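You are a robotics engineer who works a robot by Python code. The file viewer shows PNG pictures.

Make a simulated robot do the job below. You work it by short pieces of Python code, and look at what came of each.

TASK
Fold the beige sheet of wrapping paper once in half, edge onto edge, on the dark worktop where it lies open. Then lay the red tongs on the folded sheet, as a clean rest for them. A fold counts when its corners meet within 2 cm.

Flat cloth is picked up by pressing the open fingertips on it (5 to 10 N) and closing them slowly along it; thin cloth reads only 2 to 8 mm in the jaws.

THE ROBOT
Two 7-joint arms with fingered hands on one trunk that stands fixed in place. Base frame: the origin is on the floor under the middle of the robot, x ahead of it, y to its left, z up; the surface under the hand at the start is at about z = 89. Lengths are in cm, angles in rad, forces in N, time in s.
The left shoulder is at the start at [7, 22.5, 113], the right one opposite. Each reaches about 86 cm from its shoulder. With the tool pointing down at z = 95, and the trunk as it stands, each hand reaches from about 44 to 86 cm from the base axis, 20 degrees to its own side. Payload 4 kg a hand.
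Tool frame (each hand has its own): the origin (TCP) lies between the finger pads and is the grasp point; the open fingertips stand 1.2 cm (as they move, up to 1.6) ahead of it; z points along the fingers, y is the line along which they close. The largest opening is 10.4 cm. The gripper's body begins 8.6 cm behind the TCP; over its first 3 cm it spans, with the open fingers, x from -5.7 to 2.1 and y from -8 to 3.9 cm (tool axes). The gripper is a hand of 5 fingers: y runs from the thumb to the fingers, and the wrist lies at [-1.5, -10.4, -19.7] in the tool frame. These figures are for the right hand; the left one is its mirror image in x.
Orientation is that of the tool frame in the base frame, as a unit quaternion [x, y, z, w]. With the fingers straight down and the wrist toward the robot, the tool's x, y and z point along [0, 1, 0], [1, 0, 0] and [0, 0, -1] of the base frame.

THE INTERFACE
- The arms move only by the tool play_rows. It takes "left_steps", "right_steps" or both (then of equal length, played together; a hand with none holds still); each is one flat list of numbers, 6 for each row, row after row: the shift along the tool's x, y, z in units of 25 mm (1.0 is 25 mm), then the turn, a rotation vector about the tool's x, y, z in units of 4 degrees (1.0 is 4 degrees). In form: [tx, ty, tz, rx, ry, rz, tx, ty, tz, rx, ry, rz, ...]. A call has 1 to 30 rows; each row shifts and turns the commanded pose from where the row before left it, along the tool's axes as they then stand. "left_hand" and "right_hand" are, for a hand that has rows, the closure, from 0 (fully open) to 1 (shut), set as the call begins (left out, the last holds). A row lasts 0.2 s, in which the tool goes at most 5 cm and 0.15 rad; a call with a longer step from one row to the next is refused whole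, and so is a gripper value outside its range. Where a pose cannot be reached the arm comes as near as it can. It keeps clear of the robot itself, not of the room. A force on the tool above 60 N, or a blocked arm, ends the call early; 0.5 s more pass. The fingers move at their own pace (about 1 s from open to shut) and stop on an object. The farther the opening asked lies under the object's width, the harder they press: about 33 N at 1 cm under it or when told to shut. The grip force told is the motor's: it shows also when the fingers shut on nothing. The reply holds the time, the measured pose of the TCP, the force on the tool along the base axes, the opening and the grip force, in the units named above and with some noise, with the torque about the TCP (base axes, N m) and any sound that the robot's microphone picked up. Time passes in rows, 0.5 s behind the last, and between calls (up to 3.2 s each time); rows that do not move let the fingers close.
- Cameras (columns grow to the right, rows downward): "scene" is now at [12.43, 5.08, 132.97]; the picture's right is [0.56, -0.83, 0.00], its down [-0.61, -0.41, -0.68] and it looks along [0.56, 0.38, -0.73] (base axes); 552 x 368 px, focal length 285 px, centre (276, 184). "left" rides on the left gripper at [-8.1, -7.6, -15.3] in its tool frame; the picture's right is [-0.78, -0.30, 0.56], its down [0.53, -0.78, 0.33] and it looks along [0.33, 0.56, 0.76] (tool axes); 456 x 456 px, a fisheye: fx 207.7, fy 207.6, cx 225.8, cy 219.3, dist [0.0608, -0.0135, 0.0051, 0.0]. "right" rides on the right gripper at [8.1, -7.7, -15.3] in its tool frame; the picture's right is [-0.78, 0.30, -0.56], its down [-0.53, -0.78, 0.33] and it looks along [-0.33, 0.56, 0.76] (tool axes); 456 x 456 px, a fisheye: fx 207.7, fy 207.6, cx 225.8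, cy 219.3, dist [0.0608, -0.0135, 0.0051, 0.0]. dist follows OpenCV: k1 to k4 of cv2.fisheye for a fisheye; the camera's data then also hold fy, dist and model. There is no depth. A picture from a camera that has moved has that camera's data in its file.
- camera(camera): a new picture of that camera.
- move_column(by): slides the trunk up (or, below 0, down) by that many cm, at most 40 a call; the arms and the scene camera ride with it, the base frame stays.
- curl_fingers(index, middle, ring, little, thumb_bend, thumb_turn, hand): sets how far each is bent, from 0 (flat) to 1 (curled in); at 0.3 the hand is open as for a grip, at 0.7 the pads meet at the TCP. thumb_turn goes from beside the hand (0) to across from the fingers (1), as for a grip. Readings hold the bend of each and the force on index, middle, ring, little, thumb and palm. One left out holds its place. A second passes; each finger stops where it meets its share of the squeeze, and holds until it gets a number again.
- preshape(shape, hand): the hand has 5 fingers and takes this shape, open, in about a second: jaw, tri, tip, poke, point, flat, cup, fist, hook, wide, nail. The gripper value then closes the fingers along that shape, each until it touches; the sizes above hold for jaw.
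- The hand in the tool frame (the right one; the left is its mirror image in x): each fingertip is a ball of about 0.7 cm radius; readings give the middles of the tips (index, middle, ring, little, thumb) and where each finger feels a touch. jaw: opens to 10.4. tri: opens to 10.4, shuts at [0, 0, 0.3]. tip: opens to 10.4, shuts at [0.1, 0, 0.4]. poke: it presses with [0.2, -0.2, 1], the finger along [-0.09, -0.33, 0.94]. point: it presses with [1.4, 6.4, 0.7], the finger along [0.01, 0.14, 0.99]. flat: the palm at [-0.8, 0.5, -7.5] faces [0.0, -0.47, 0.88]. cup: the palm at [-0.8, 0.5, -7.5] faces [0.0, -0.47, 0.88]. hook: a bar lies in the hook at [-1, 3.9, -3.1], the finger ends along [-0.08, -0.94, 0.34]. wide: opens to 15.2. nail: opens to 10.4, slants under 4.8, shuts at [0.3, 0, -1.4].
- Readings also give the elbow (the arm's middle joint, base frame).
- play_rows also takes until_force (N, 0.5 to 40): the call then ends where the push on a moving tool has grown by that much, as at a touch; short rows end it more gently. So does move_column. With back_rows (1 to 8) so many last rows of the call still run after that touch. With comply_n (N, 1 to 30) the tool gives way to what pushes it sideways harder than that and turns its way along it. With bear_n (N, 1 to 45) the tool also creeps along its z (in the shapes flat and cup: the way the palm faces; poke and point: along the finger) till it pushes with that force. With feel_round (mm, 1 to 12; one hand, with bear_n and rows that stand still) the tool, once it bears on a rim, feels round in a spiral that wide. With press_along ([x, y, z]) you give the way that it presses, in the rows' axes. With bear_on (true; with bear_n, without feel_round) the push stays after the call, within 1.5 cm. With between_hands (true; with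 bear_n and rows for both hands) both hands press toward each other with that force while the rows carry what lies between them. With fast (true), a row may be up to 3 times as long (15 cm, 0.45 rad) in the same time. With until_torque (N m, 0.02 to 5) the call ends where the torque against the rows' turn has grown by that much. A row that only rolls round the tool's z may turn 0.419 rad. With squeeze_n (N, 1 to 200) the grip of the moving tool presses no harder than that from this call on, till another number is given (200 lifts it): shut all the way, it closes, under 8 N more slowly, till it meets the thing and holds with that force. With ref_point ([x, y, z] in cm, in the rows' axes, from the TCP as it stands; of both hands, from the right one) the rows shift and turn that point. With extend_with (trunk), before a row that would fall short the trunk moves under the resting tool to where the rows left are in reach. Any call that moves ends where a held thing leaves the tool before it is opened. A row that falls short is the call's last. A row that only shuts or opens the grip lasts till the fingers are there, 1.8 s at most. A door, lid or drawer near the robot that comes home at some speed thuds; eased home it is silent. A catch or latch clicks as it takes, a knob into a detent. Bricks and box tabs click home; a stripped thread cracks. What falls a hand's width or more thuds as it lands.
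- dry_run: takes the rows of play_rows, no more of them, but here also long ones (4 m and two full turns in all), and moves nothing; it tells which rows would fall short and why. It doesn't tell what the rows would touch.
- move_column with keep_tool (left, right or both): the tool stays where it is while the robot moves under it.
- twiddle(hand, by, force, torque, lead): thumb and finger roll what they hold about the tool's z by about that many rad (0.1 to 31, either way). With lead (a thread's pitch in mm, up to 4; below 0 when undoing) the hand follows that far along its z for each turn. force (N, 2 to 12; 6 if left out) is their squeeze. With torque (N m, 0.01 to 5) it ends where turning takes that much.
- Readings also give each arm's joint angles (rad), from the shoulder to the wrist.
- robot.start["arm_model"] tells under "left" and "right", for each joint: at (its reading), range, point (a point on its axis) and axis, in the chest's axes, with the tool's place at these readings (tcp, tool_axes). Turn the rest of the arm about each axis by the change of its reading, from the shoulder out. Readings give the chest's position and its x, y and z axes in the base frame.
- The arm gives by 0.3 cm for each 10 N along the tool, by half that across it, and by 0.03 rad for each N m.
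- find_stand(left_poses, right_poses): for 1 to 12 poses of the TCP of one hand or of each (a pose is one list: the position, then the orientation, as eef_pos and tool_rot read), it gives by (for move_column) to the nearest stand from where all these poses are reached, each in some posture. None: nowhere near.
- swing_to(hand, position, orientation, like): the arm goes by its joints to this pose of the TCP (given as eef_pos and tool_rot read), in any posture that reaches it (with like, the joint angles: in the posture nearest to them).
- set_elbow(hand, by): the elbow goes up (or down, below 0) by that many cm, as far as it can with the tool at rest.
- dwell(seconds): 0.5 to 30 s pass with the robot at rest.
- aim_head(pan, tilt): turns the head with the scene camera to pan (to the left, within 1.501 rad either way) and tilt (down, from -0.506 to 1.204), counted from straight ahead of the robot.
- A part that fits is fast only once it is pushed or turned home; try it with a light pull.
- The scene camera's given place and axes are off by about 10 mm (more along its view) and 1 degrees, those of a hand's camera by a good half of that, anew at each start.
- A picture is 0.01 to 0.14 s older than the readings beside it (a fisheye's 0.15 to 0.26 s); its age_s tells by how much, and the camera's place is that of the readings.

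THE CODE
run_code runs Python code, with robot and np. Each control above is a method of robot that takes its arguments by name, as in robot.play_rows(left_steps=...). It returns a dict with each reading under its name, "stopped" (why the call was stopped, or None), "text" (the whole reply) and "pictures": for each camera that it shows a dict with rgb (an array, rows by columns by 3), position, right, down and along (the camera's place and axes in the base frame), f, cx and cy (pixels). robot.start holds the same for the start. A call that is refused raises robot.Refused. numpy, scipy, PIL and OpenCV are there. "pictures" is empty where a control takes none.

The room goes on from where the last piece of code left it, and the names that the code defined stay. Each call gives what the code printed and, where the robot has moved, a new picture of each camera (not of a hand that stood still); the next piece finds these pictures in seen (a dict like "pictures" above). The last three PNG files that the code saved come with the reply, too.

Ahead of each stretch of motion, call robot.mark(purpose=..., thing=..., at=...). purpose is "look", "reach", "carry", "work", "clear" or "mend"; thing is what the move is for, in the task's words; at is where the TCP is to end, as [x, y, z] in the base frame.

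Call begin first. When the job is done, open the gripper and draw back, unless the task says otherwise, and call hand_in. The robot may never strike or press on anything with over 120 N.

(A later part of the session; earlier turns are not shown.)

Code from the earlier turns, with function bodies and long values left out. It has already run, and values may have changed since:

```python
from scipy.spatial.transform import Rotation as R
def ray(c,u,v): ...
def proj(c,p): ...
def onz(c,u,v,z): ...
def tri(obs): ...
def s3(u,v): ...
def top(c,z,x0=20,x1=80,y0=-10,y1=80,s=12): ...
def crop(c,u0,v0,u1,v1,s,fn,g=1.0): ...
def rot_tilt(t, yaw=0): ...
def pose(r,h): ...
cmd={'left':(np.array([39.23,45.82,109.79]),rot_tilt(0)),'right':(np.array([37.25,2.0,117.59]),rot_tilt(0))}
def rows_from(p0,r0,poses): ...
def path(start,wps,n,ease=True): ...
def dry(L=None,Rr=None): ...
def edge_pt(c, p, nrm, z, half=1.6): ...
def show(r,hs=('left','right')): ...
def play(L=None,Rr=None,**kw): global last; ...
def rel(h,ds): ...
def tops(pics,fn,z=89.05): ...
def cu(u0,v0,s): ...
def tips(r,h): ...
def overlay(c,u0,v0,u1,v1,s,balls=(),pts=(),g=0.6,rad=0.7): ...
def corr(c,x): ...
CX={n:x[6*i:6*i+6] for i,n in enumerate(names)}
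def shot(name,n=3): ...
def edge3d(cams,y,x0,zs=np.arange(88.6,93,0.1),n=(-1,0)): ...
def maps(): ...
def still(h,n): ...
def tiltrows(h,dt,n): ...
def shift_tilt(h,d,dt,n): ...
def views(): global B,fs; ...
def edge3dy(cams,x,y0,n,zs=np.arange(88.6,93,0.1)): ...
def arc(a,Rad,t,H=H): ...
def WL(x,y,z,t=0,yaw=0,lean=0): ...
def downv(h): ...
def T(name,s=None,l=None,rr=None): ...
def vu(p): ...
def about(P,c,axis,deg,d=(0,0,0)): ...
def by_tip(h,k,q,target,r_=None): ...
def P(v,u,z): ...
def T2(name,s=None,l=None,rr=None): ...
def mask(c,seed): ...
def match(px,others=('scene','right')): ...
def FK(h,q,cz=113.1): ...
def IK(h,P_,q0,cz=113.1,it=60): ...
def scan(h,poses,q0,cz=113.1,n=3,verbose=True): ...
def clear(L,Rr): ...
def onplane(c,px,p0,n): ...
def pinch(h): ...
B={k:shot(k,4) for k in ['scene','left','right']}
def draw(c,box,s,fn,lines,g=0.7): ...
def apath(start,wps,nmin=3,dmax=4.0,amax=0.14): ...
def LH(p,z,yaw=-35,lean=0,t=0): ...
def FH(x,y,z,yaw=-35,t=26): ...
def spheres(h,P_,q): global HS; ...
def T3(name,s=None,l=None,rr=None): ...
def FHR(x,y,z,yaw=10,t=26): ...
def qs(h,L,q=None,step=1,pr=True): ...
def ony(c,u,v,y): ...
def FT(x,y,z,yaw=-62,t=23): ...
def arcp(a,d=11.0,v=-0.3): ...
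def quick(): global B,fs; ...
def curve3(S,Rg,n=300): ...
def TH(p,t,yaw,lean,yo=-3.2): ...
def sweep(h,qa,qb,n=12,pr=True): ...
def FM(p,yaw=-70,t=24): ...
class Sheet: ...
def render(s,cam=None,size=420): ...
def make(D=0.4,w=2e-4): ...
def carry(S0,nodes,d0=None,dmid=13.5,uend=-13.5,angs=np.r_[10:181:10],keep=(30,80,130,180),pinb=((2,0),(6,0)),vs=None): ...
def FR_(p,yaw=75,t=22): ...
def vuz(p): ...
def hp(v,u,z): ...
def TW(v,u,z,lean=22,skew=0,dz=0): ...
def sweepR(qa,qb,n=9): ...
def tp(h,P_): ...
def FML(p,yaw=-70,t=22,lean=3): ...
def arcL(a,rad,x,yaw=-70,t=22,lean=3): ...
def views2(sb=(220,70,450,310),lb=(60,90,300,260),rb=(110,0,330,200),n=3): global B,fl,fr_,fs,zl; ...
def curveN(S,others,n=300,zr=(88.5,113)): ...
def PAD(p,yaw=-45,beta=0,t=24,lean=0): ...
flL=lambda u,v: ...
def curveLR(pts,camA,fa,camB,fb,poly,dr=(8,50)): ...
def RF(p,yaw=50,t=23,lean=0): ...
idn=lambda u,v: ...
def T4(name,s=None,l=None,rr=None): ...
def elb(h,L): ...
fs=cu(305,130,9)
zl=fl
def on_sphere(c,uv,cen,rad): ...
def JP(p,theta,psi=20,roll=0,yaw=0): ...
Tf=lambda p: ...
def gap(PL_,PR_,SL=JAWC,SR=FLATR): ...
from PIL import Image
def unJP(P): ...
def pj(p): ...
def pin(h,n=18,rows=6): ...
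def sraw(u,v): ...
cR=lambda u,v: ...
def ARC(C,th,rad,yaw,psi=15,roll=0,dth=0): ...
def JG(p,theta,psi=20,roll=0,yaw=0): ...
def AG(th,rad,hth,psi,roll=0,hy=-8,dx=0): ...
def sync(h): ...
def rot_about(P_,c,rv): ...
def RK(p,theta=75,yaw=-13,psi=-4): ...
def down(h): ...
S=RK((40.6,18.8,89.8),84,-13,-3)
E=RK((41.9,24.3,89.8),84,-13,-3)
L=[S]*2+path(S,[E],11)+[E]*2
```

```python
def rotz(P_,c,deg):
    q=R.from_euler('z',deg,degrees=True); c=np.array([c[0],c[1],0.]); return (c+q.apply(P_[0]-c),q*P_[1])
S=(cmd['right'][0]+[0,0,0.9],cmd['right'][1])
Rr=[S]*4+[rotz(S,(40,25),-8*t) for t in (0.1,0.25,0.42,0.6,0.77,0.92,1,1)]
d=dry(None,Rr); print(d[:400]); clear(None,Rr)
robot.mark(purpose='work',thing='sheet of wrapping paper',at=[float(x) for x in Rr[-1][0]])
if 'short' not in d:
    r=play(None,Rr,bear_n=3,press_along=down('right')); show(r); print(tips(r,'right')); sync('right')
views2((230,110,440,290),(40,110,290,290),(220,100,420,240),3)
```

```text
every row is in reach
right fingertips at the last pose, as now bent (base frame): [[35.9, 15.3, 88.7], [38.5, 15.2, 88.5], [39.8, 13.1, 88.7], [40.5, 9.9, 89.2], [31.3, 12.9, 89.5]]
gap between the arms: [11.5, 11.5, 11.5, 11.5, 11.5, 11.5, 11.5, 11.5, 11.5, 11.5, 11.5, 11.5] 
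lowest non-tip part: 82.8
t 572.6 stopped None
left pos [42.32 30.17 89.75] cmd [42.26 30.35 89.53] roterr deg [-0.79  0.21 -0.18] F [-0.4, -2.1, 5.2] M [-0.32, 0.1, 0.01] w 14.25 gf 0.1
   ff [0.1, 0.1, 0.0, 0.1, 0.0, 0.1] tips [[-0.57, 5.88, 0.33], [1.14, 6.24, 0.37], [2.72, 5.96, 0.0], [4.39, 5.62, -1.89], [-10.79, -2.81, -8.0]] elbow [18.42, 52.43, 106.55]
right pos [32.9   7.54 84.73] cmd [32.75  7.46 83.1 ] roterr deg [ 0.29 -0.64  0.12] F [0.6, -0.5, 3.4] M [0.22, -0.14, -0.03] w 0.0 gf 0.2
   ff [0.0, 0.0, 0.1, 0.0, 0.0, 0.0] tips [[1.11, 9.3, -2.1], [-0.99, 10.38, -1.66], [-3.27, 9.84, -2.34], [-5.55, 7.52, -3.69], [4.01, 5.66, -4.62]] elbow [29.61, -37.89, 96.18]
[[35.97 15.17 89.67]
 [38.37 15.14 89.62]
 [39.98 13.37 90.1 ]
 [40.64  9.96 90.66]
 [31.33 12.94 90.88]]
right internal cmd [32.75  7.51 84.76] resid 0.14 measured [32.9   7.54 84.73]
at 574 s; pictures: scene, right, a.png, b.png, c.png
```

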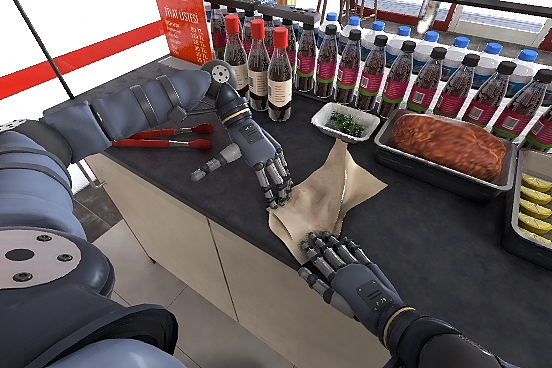

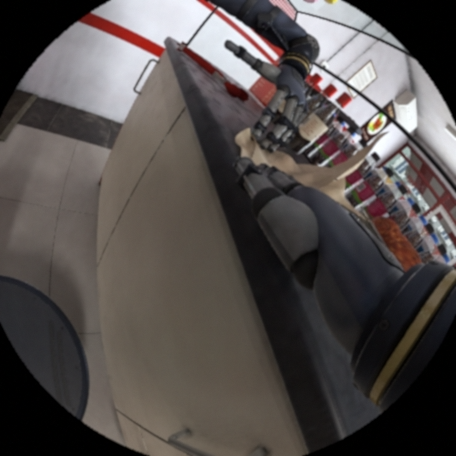

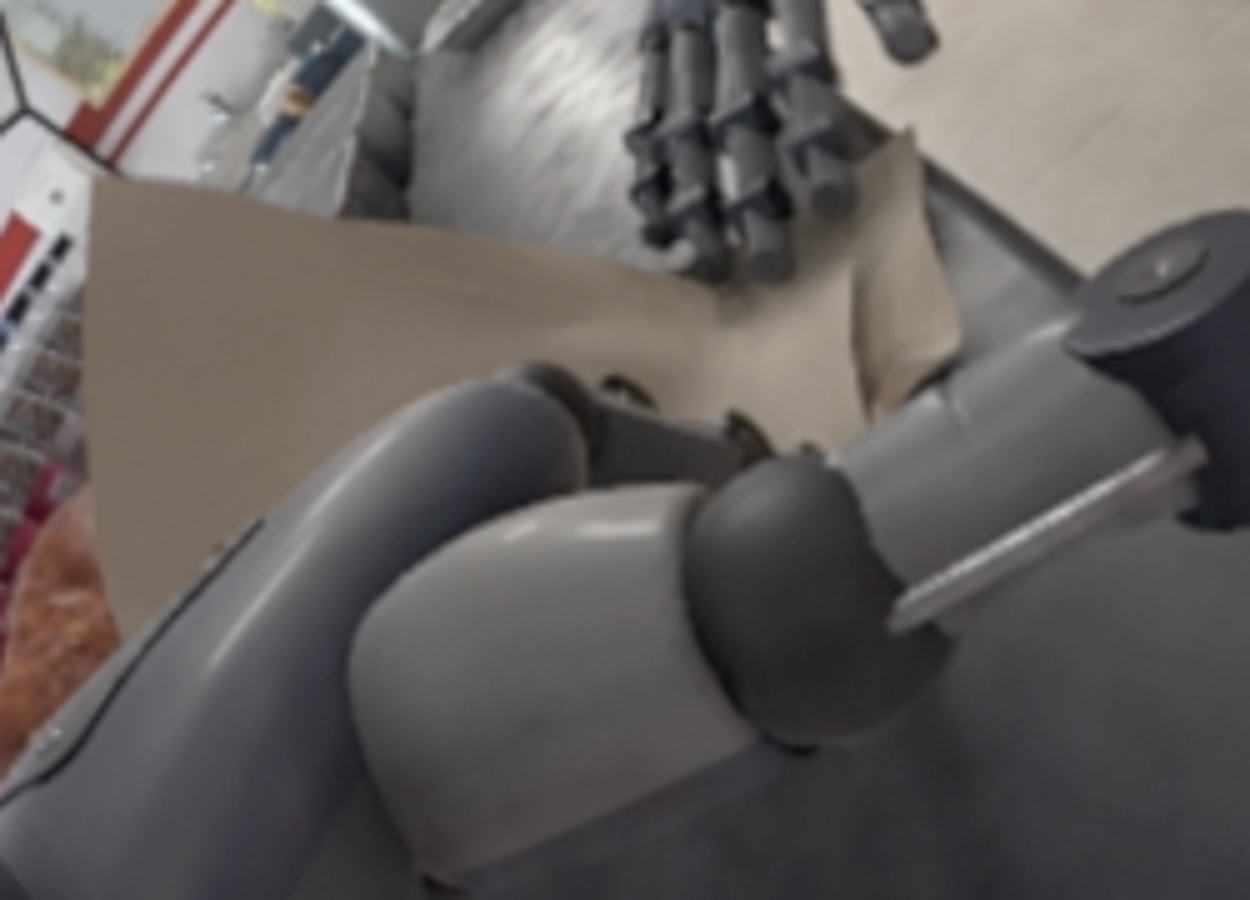

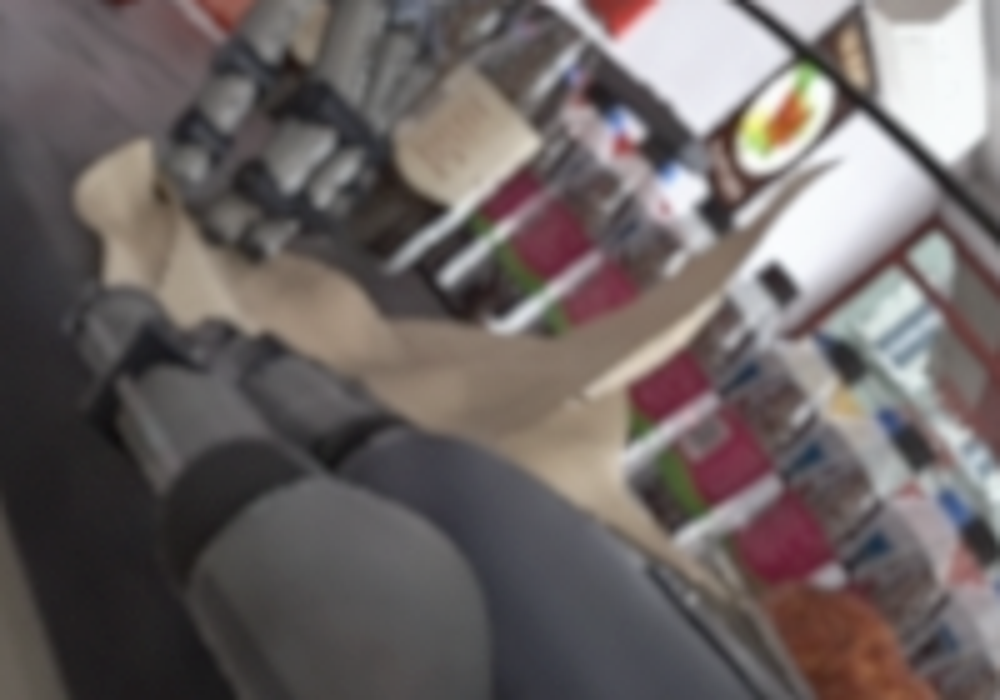

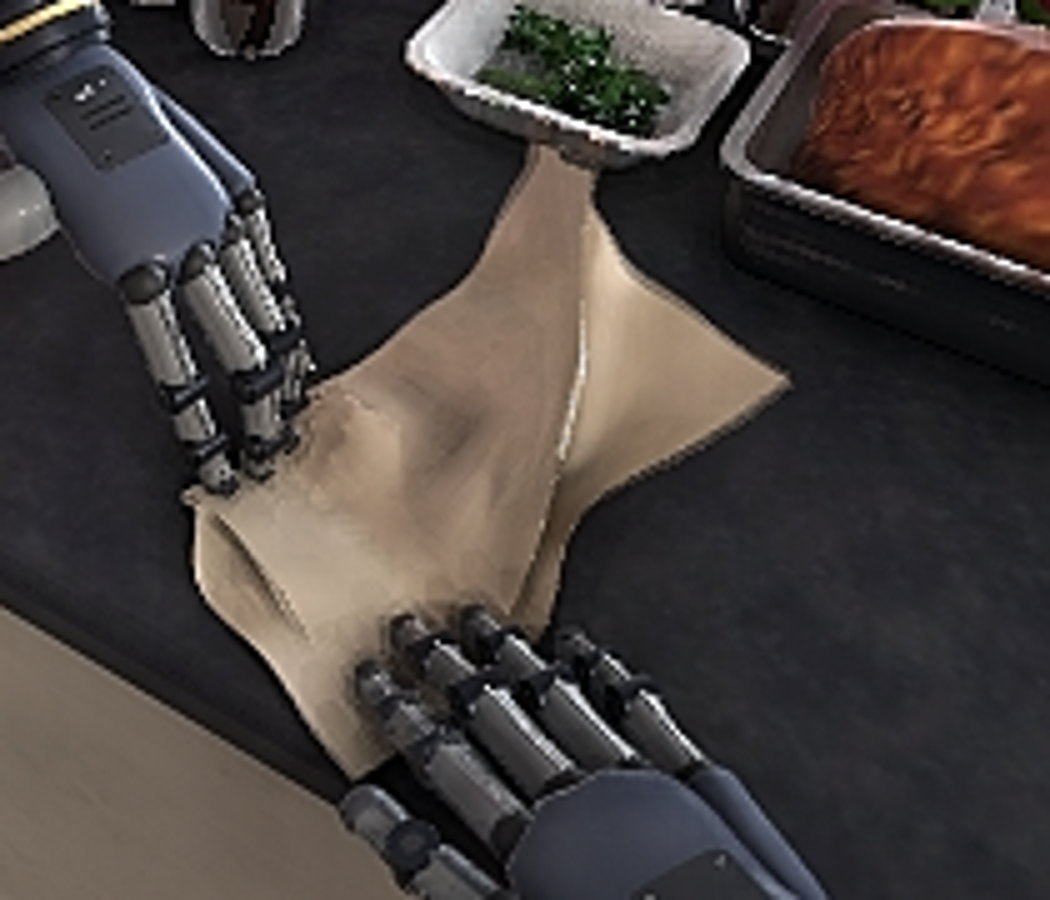

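```python
S=cmd['right']
E=RF((40.3,15.0,92.8),62,18)
Rr=path(S,[(S[0]+[0.2,0,1.5],S[1]),E],6)+[E]*6
d=dry(None,Rr); print(d[:400])
robot.mark(purpose='mend',thing='sheet of wrapping paper',at=[float(x) for x in E[0]])
if 'short' not in d:
    r=play(None,Rr); show(r); print(tips(r,'right'))
views2((230,110,440,290),(40,110,290,290),(220,100,420,240),3)
```

```text
every row is in reach
right fingertips at the last pose, as now bent (base frame): [[37.8, 15.1, 92.8], [40.3, 15.0, 92.6], [41.7, 13.1, 92.9], [42.6, 9.8, 93.4], [33.2, 12.5, 93.7]]
t 577.8 stopped None
left pos [42.28 30.28 89.64] cmd [42.26 30.35 89.53] roterr deg [-0.67  0.2  -0.07] F [0.4, -0.7, 4.2] M [-0.25, 0.06, 0.0] w 14.25 gf 0.1
   ff [0.1, 0.0, 0.1, 0.0, 0.0, 0.0] tips [[-0.6, 5.86, 0.25], [1.2, 6.12, 0.34], [2.72, 5.96, 0.0], [4.39, 5.62, -1.89], [-10.79, -2.81, -8.0]] elbow [18.64, 52.67, 106.35]
right pos [34.94  7.1  87.56] cmd [34.87  7.14 87.64] roterr deg [-0.19 -0.5  -0.47] F [-0.3, 0.1, 0.8] M [0.0, -0.02, 0.01] w 0.0 gf 0.1
   ff [0.0, 0.0, 0.1, 0.0, 0.0, 0.0] tips [[1.17, 9.56, -2.38], [-0.99, 10.52, -1.93], [-3.2, 9.85, -2.4], [-5.55, 7.52, -3.69], [4.01, 5.66, -4.62]] elbow [30.42, -37.62, 96.42]
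[[37.85 15.02 92.78]
 [40.25 14.92 92.67]
 [41.82 13.18 92.93]
 [42.63  9.76 93.45]
 [33.25 12.51 93.67]]
at 578 s; pictures: scene, right, a.png, b.png, c.png
```

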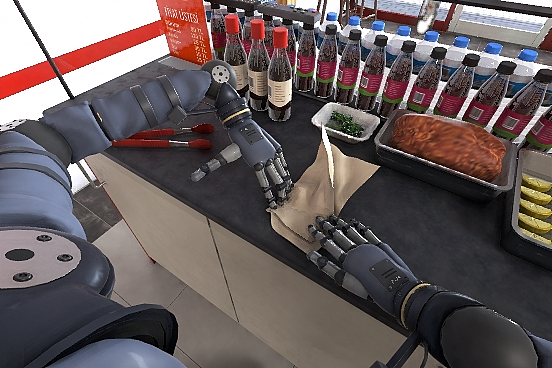

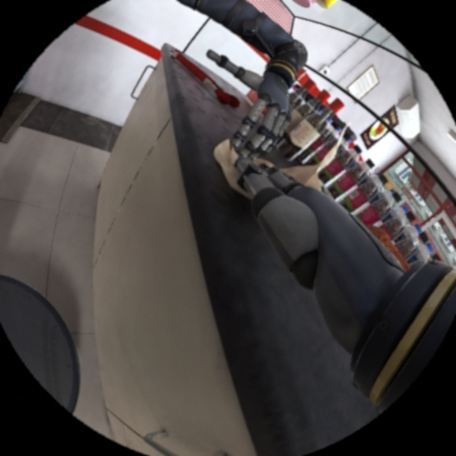

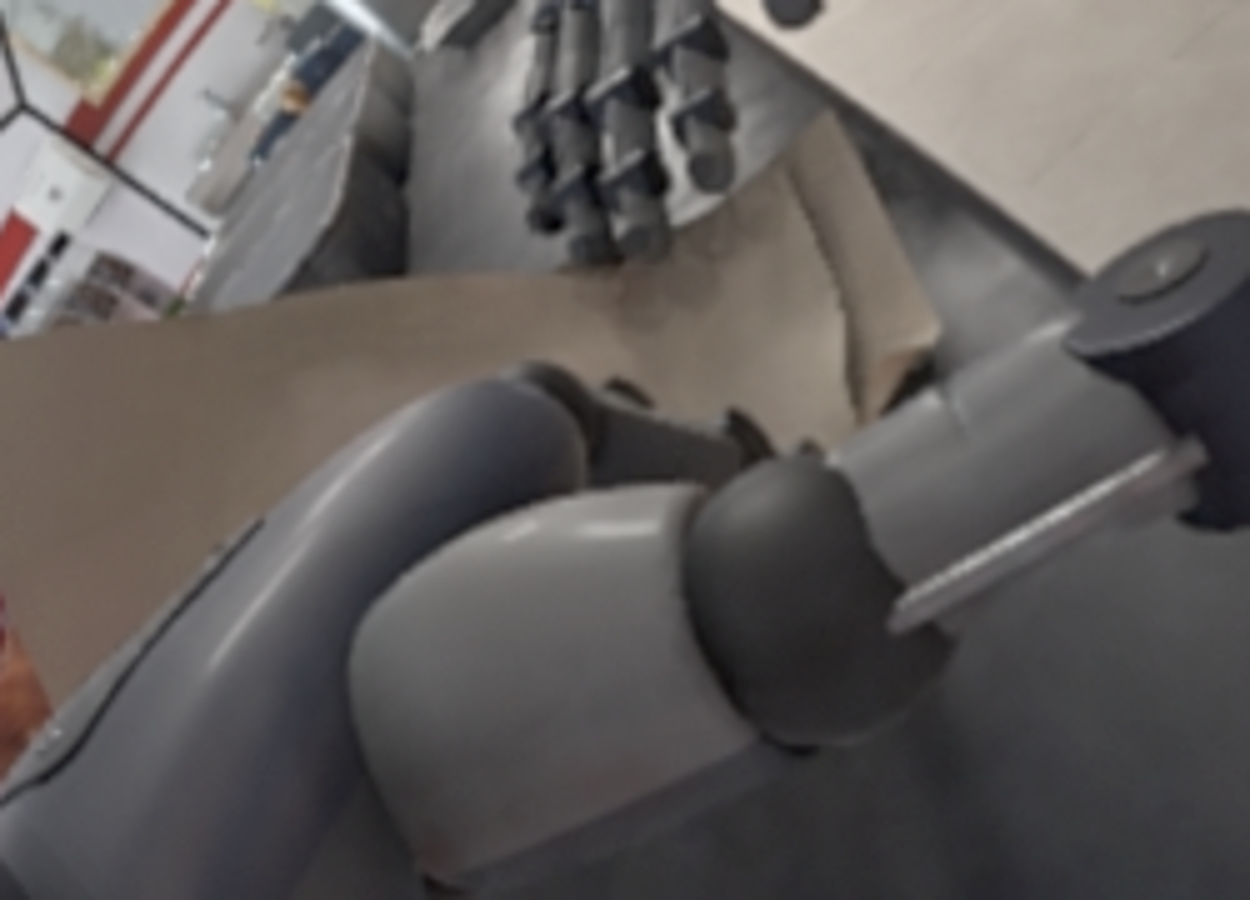

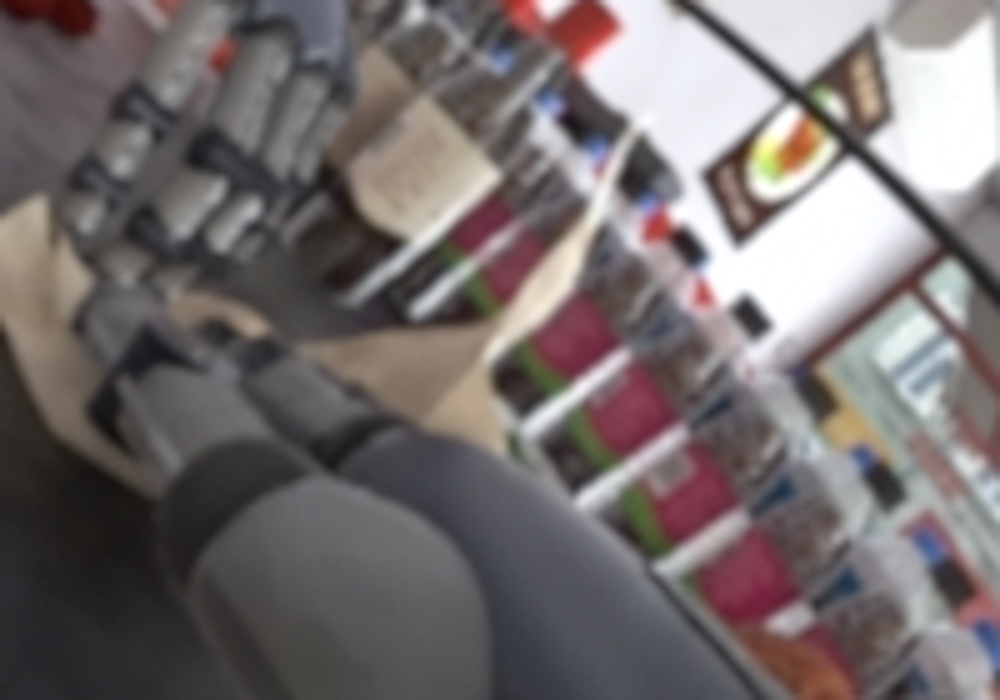

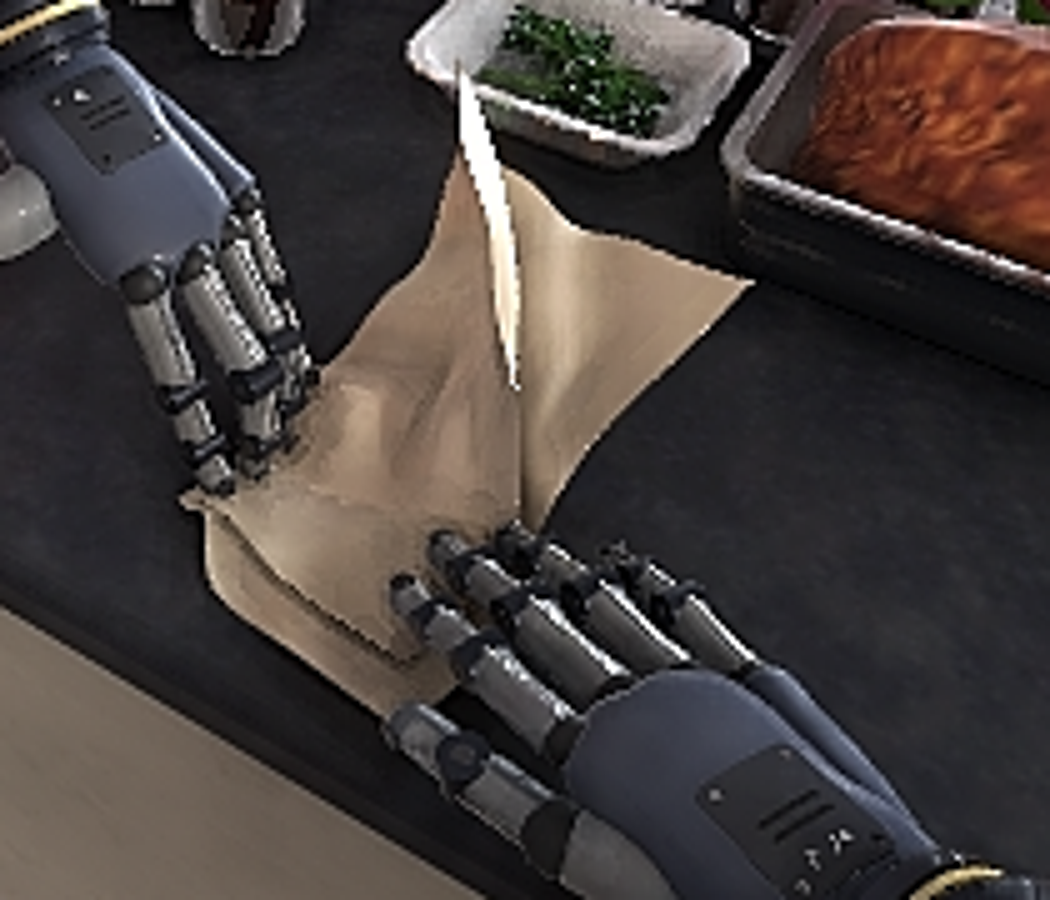

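```python
views2((230,100,440,290),(0,100,270,300),(190,80,400,230),5)
```

```text
at 578 s; pictures: a.png, b.png, c.png
```

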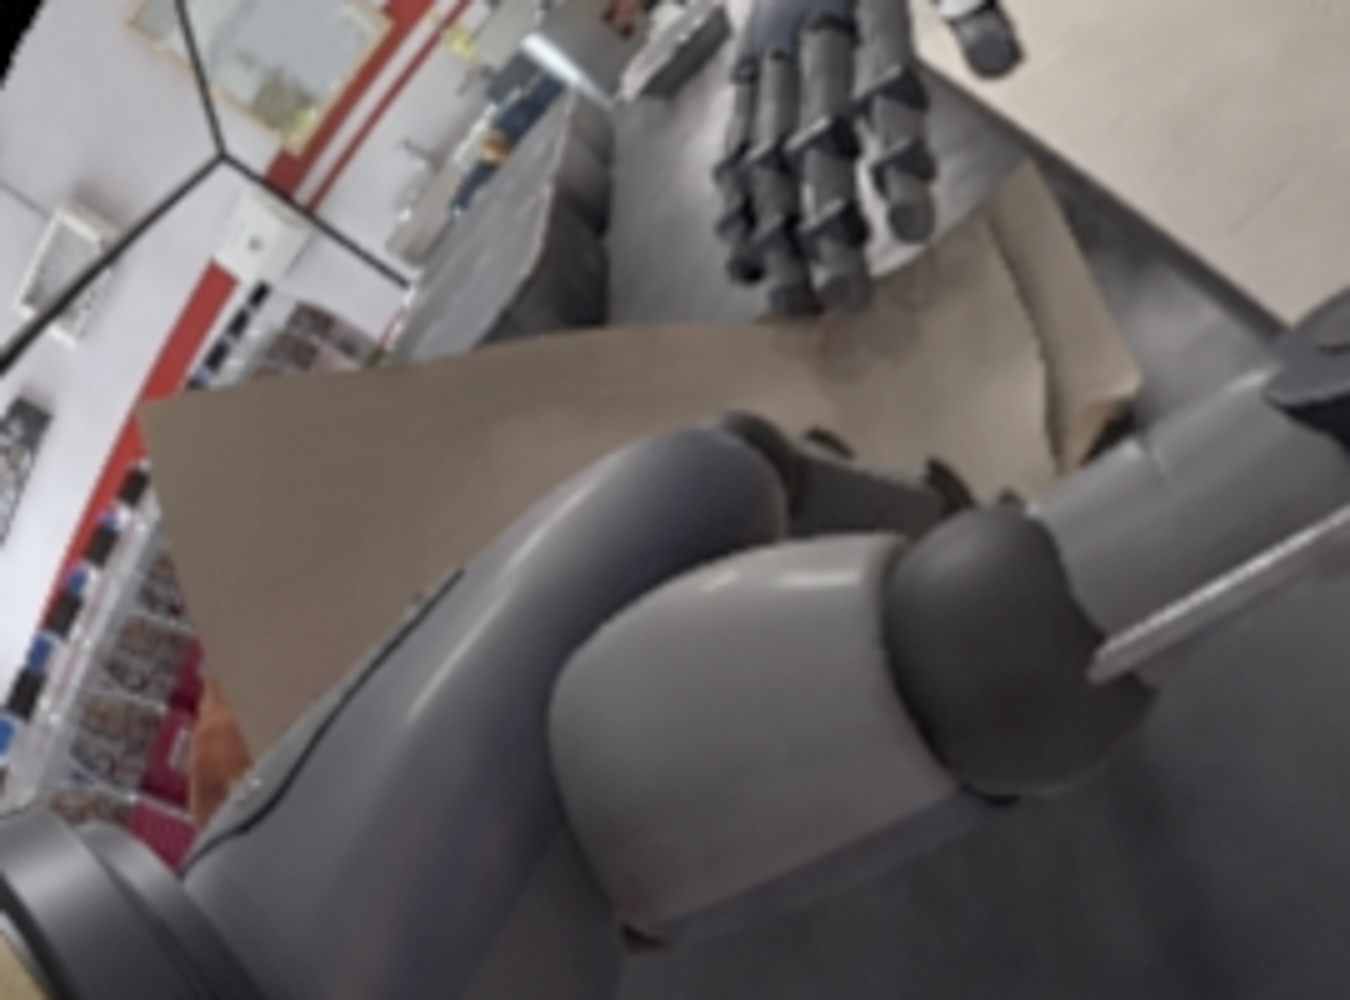

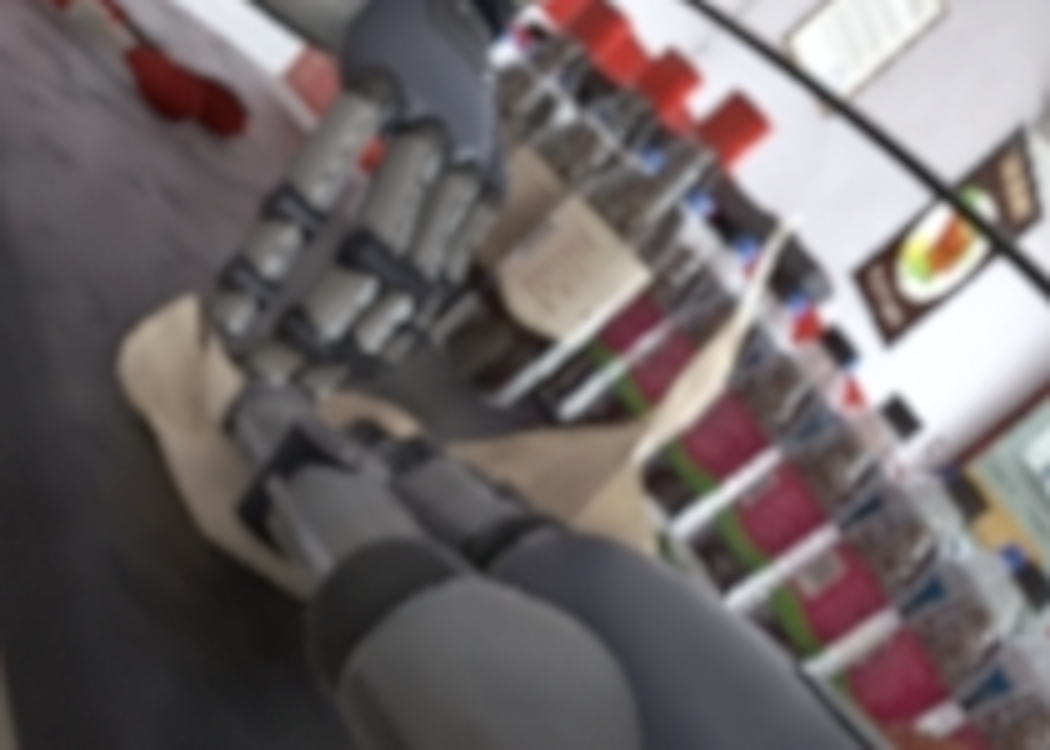

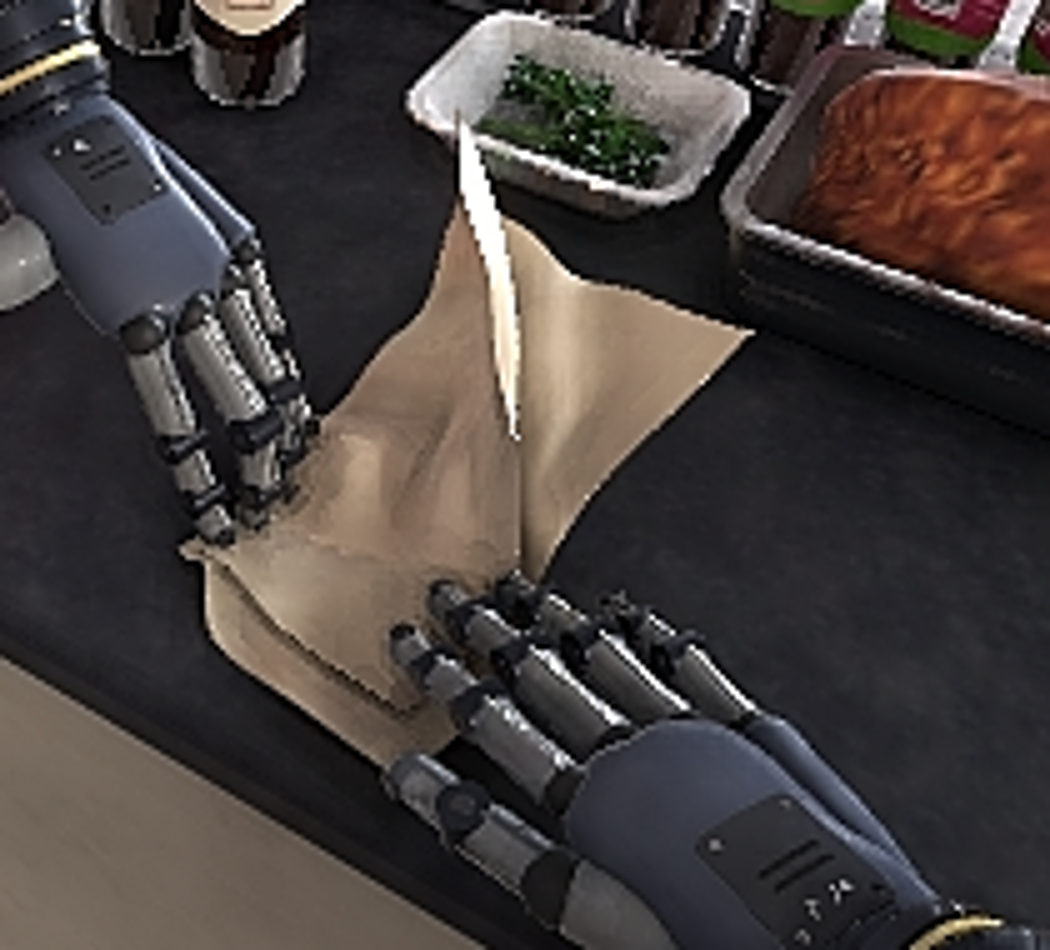

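```python
NL=T3('NL',(402,712),(983,213))
FL=T3('FL',(458,110),(138,402),(800,215))
T3('kink',(212,635),(1140,385),(120,365))
T3('top',(182,548),(1085,405),(192,295))
T3('top b',(182,548),None,(192,295))
T3('V',(210,558),(1068,472),(203,340))
T3('flap edge',(265,620),(1048,365))
for z in (89.2,90,91): 
    p=onz(B['left'],*zl(1030,157),z); print('NR',np.round(p,1),pj(p))
for z in (89.3,91,93,95,97): 
    p=onz(B['scene'],*fs(753,333),z); print('FR',np.round(p,1),pj(p))
for z in (93,95,97,99,101): 
    p=onz(B['scene'],*fs(463,200),z); print('far fold',np.round(p,1),pj(p),np.linalg.norm(p-FL))
```

```text
NL [36.5 14.6 91.2] err 0.1
FL [ 50.   21.1 105.2] err 1.3
kink [36.7 22.4 89.1] err 1.7
top [38.  24.4 91.2] err 3.7
top b [38.8 25.2 90.5] err 1.4
V [39.1 24.  90.1] err 2.0
flap edge [37.7 20.9 90.2] err 0.7
NR [34.1  9.8 89.2] [[490, 864], [1030, 157], [179, 740]]
NR [34.3 11.5 90. ] [[448, 823], [1030, 157], [187, 639]]
NR [34.4 13.7 91. ] [[396, 772], [1030, 157], [196, 522]]
FR [63.6 11.2 89.3] [[753, 333], [486, 774], [709, 814]]
FR [61.6 11.  91. ] [[753, 333], [472, 719], [731, 793]]
FR [59.3 10.7 93. ] [[753, 333], [455, 649], [761, 763]]
FR [57.  10.4 95. ] [[753, 333], [439, 572], [796, 729]]
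FR [54.6 10.2 97. ] [[753, 333], [424, 488], [835, 690]]
far fold [60.6 24.8 93. ] [[463, 200], [421, 1027], [599, 486]] 16.582008511370432
far fold [58.2 23.9 95. ] [[463, 200], [387, 928], [623, 452]] 13.380102287465666
far fold [55.8 22.9 97. ] [[463, 200], [353, 814], [650, 414]] 10.216887483954917
far fold [53.4 21.9 99. ] [[463, 200], [321, 685], [681, 369]] 7.1439459811377075
far fold [ 51.   20.9 101. ] [[463, 200], [294, 542], [717, 318]] 4.3566799501341364
at 578 s; pictures: none, as the robot has not moved
```

```python
S=cmd['left']
W=[RK((42.0,24.6,92.5),84,-13,-3),RK((43.5,30,97),84,-13,-3)]
L=apath(S,W,6,dmax=2.5); L=L+[L[-1]]*6
d=dry(L,None); print(d[:300])
robot.mark(purpose='mend',thing='sheet of wrapping paper',at=[float(x) for x in L[-1][0]])
if 'short' not in d:
    r=play(L,None); show(r); print(tips(r,'left'))
views2((230,100,440,290),(30,80,300,280),(190,80,400,230),4)
```

```text
every row is in reach
left fingertips at the last pose, as now bent (base frame): [[41.8, 30.5, 97.1], [43.5, 29.8, 97.1], [45.0, 29.6, 97.3], [46.9, 29.7, 99.1], [34.5, 41.9, 105.0]]
t 581.2 stopped None
left pos [43.65 35.91 96.68] cmd [43.78 36.01 96.84] roterr deg [-0.1   0.13 -0.07] F [0.5, -0.2, -0.4] M [-0.03, -0.03, -0.03] w 14.21 gf 0.1
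   ff [0.0, 0.0, 0.1, 0.0, 0.1, 0.0] tips [[-0.6, 5.71, 0.31], [1.1, 5.89, 0.41], [2.72, 5.96, 0.0], [4.39, 5.62, -1.89], [-10.79, -2.81, -8.0]] elbow [19.22, 52.32, 108.33]
right pos [34.95  7.11 87.56] cmd [34.87  7.14 87.64] roterr deg [-0.16 -0.29 -0.29] F [-0.6, 0.5, 0.4] M [0.01, -0.01, -0.03] w 0.0 gf 0.0
   ff [0.0, 0.0, 0.0, 0.0, 0.0, 0.0] tips [[1.17, 9.56, -2.38], [-0.99, 10.52, -1.93], [-3.2, 9.85, -2.4], [-5.55, 7.52, -3.69], [4.01, 5.66, -4.62]] elbow [30.42, -37.62, 96.42]
[[ 41.76  30.49  97.01]
 [ 43.36  29.91  96.84]
 [ 44.95  29.51  97.17]
 [ 46.8   29.62  98.92]
 [ 34.42  41.86 104.9 ]]
at 581 s; pictures: scene, left, a.png, b.png, c.png
```

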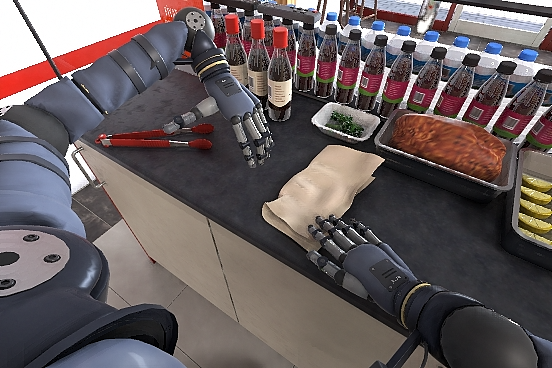

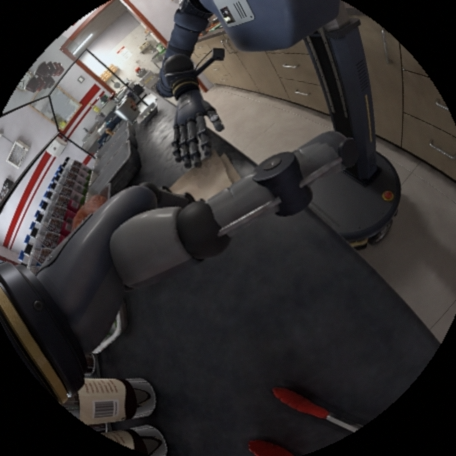

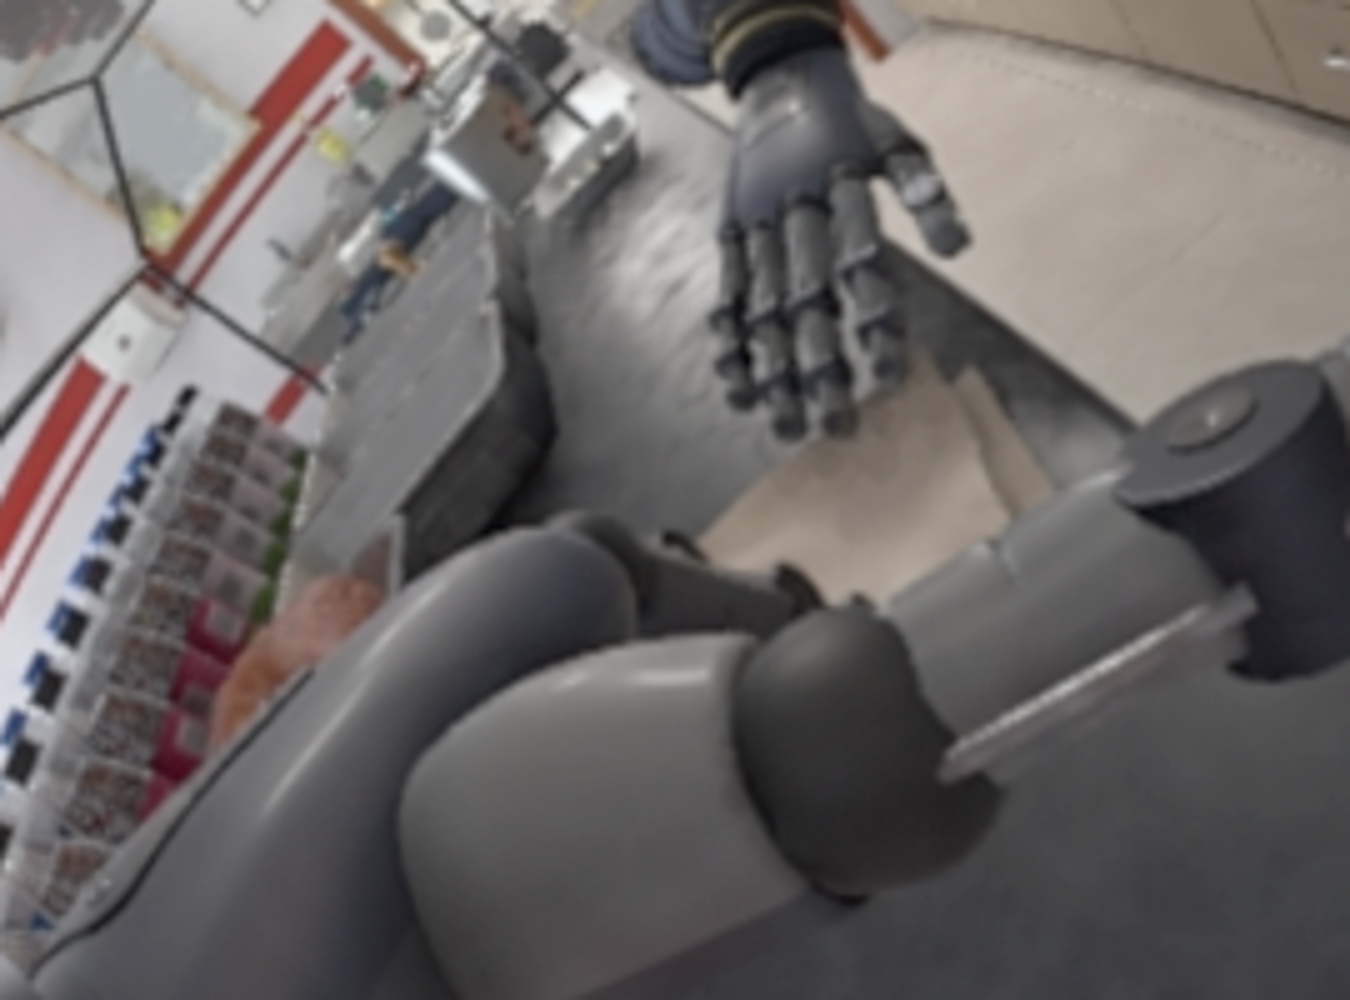

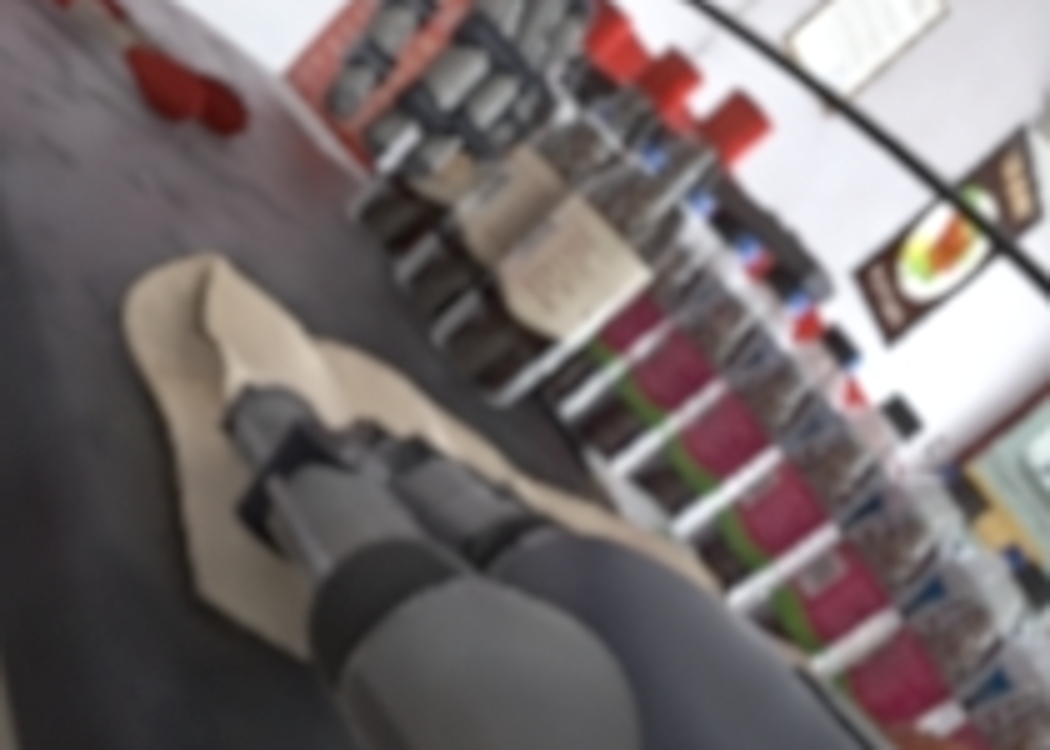

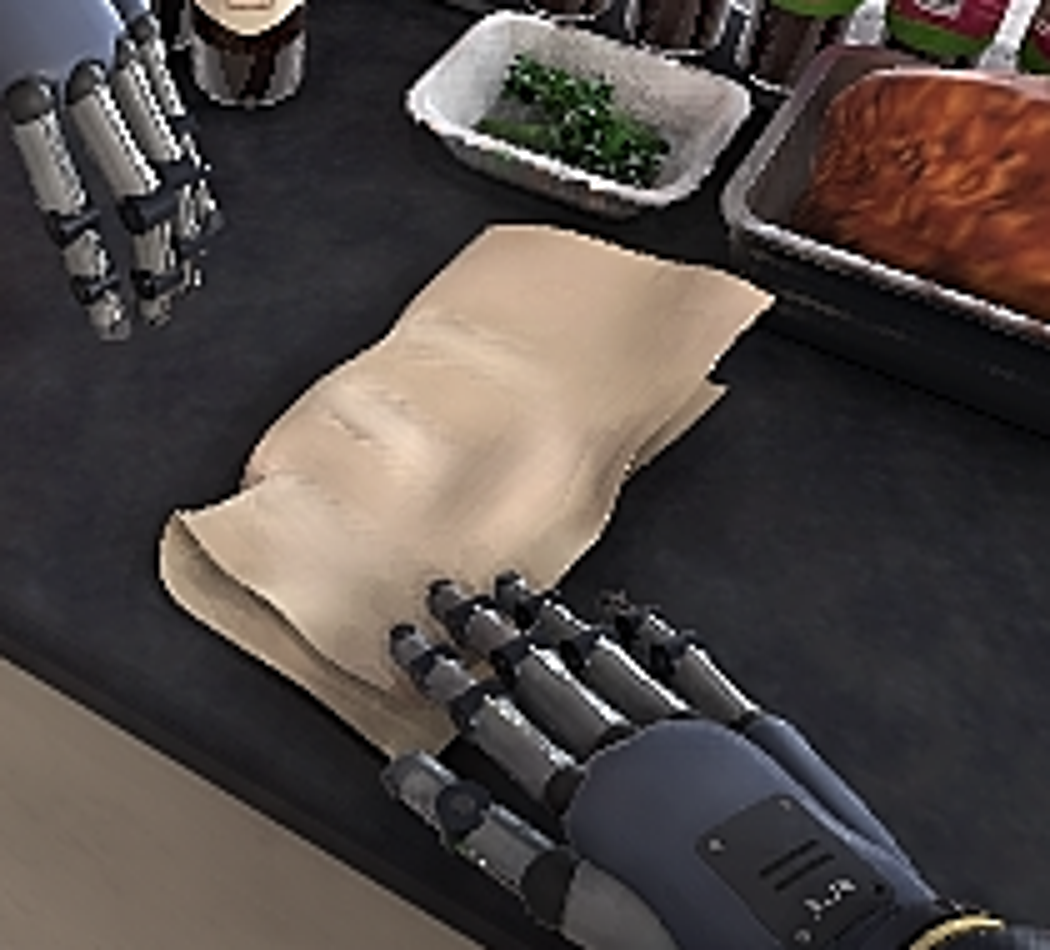

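```python
NL=T3('NL',(393,690),(920,343))
NR=T3('NR',None,(973,362),(197,592))
print(pj(NR))
T3('near fold',(178,512),None,(213,253))
T3('base kink',(165,585),None,(125,310))
T3('flap edge',(265,598),(975,440),(228,385))
T3('notch',(258,485),None,(312,338))
for z in (89.3,90,91,92,93,94): 
    a=onz(B['scene'],*fs(775,297),z); b=onz(B['scene'],*fs(724,388),z); c=onz(B['scene'],*fs(492,226),z); print(z,'FL',np.round(a,1),pj(a)[1:],'FR',np.round(b,1),'fold',np.round(c,1),pj(c)[2])
Image.fromarray(top(B['scene'],89.5,30,68,0,34,26)).save('a.png')
```

```text
NL [36.4 14.9 92.5] err 0.6
NR [35.5 13.4 89.6] err 0.7
[[415, 774], [971, 362], [193, 592]]
near fold [39.1 25.8 91.8] err 0.2
base kink [37.7 25.5 89. ] err 0.5
flap edge [37.7 20.3 91.4] err 5.6
notch [42.2 23.9 91.7] err 1.3
89.3 FL [66.5 11.2 89.3] [[458, 854], [731, 820]] FR [59.5 11.1 89.3] fold [64.  24.5 89.3] [572, 565]
90 FL [65.7 11.1 90. ] [[455, 836], [740, 812]] FR [58.8 11.  90. ] fold [63.1 24.2 90. ] [579, 556]
91 FL [64.4 11.  91. ] [[452, 808], [753, 800]] FR [57.7 10.9 91. ] fold [62.  23.8 91. ] [589, 542]
92 FL [63.2 10.9 92. ] [[448, 779], [767, 786]] FR [56.7 10.7 92. ] fold [60.8 23.3 92. ] [600, 527]
93 FL [62.  10.7 93. ] [[444, 749], [782, 772]] FR [55.6 10.6 93. ] fold [59.6 22.9 93. ] [612, 512]
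94 FL [60.7 10.6 94. ] [[441, 718], [797, 757]] FR [54.5 10.5 94. ] fold [58.5 22.5 94. ] [624, 495]
at 581 s; pictures: a.png
```

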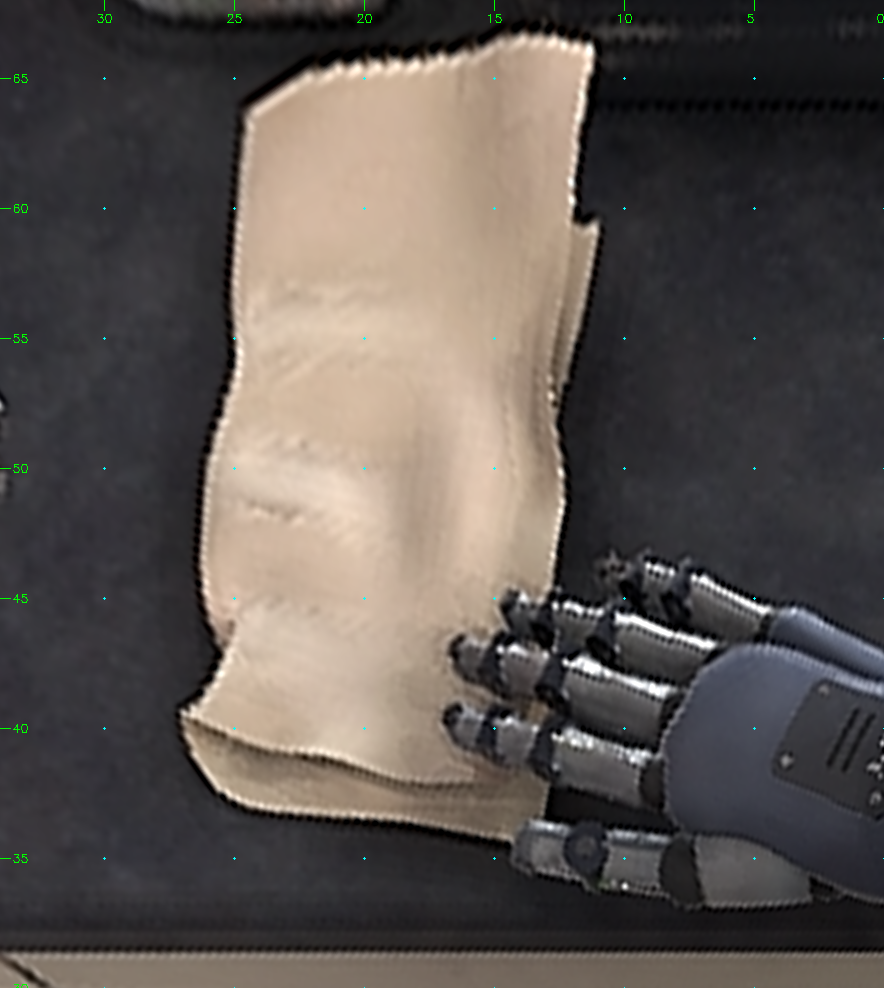

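```python
c0=robot.start['pictures']['scene']; c0c=corr(dict(c0),CX['scene'])
Image.fromarray(top(c0c,89.1,30,68,12,54,24)).save('a.png')
print(c0['position'],B['scene']['position'],c0c['position'])
c=shot('right',8); crop(c,200,115,290,225,10,'b.png',1.0)
c=shot('left',8); crop(c,160,125,260,215,10,'c.png',0.9)
```

```text
[ 12.43   5.08 132.97] [ 11.72   5.01 133.93] [ 11.72   5.03 132.71]
at 581 s; pictures: a.png, b.png, c.png
```

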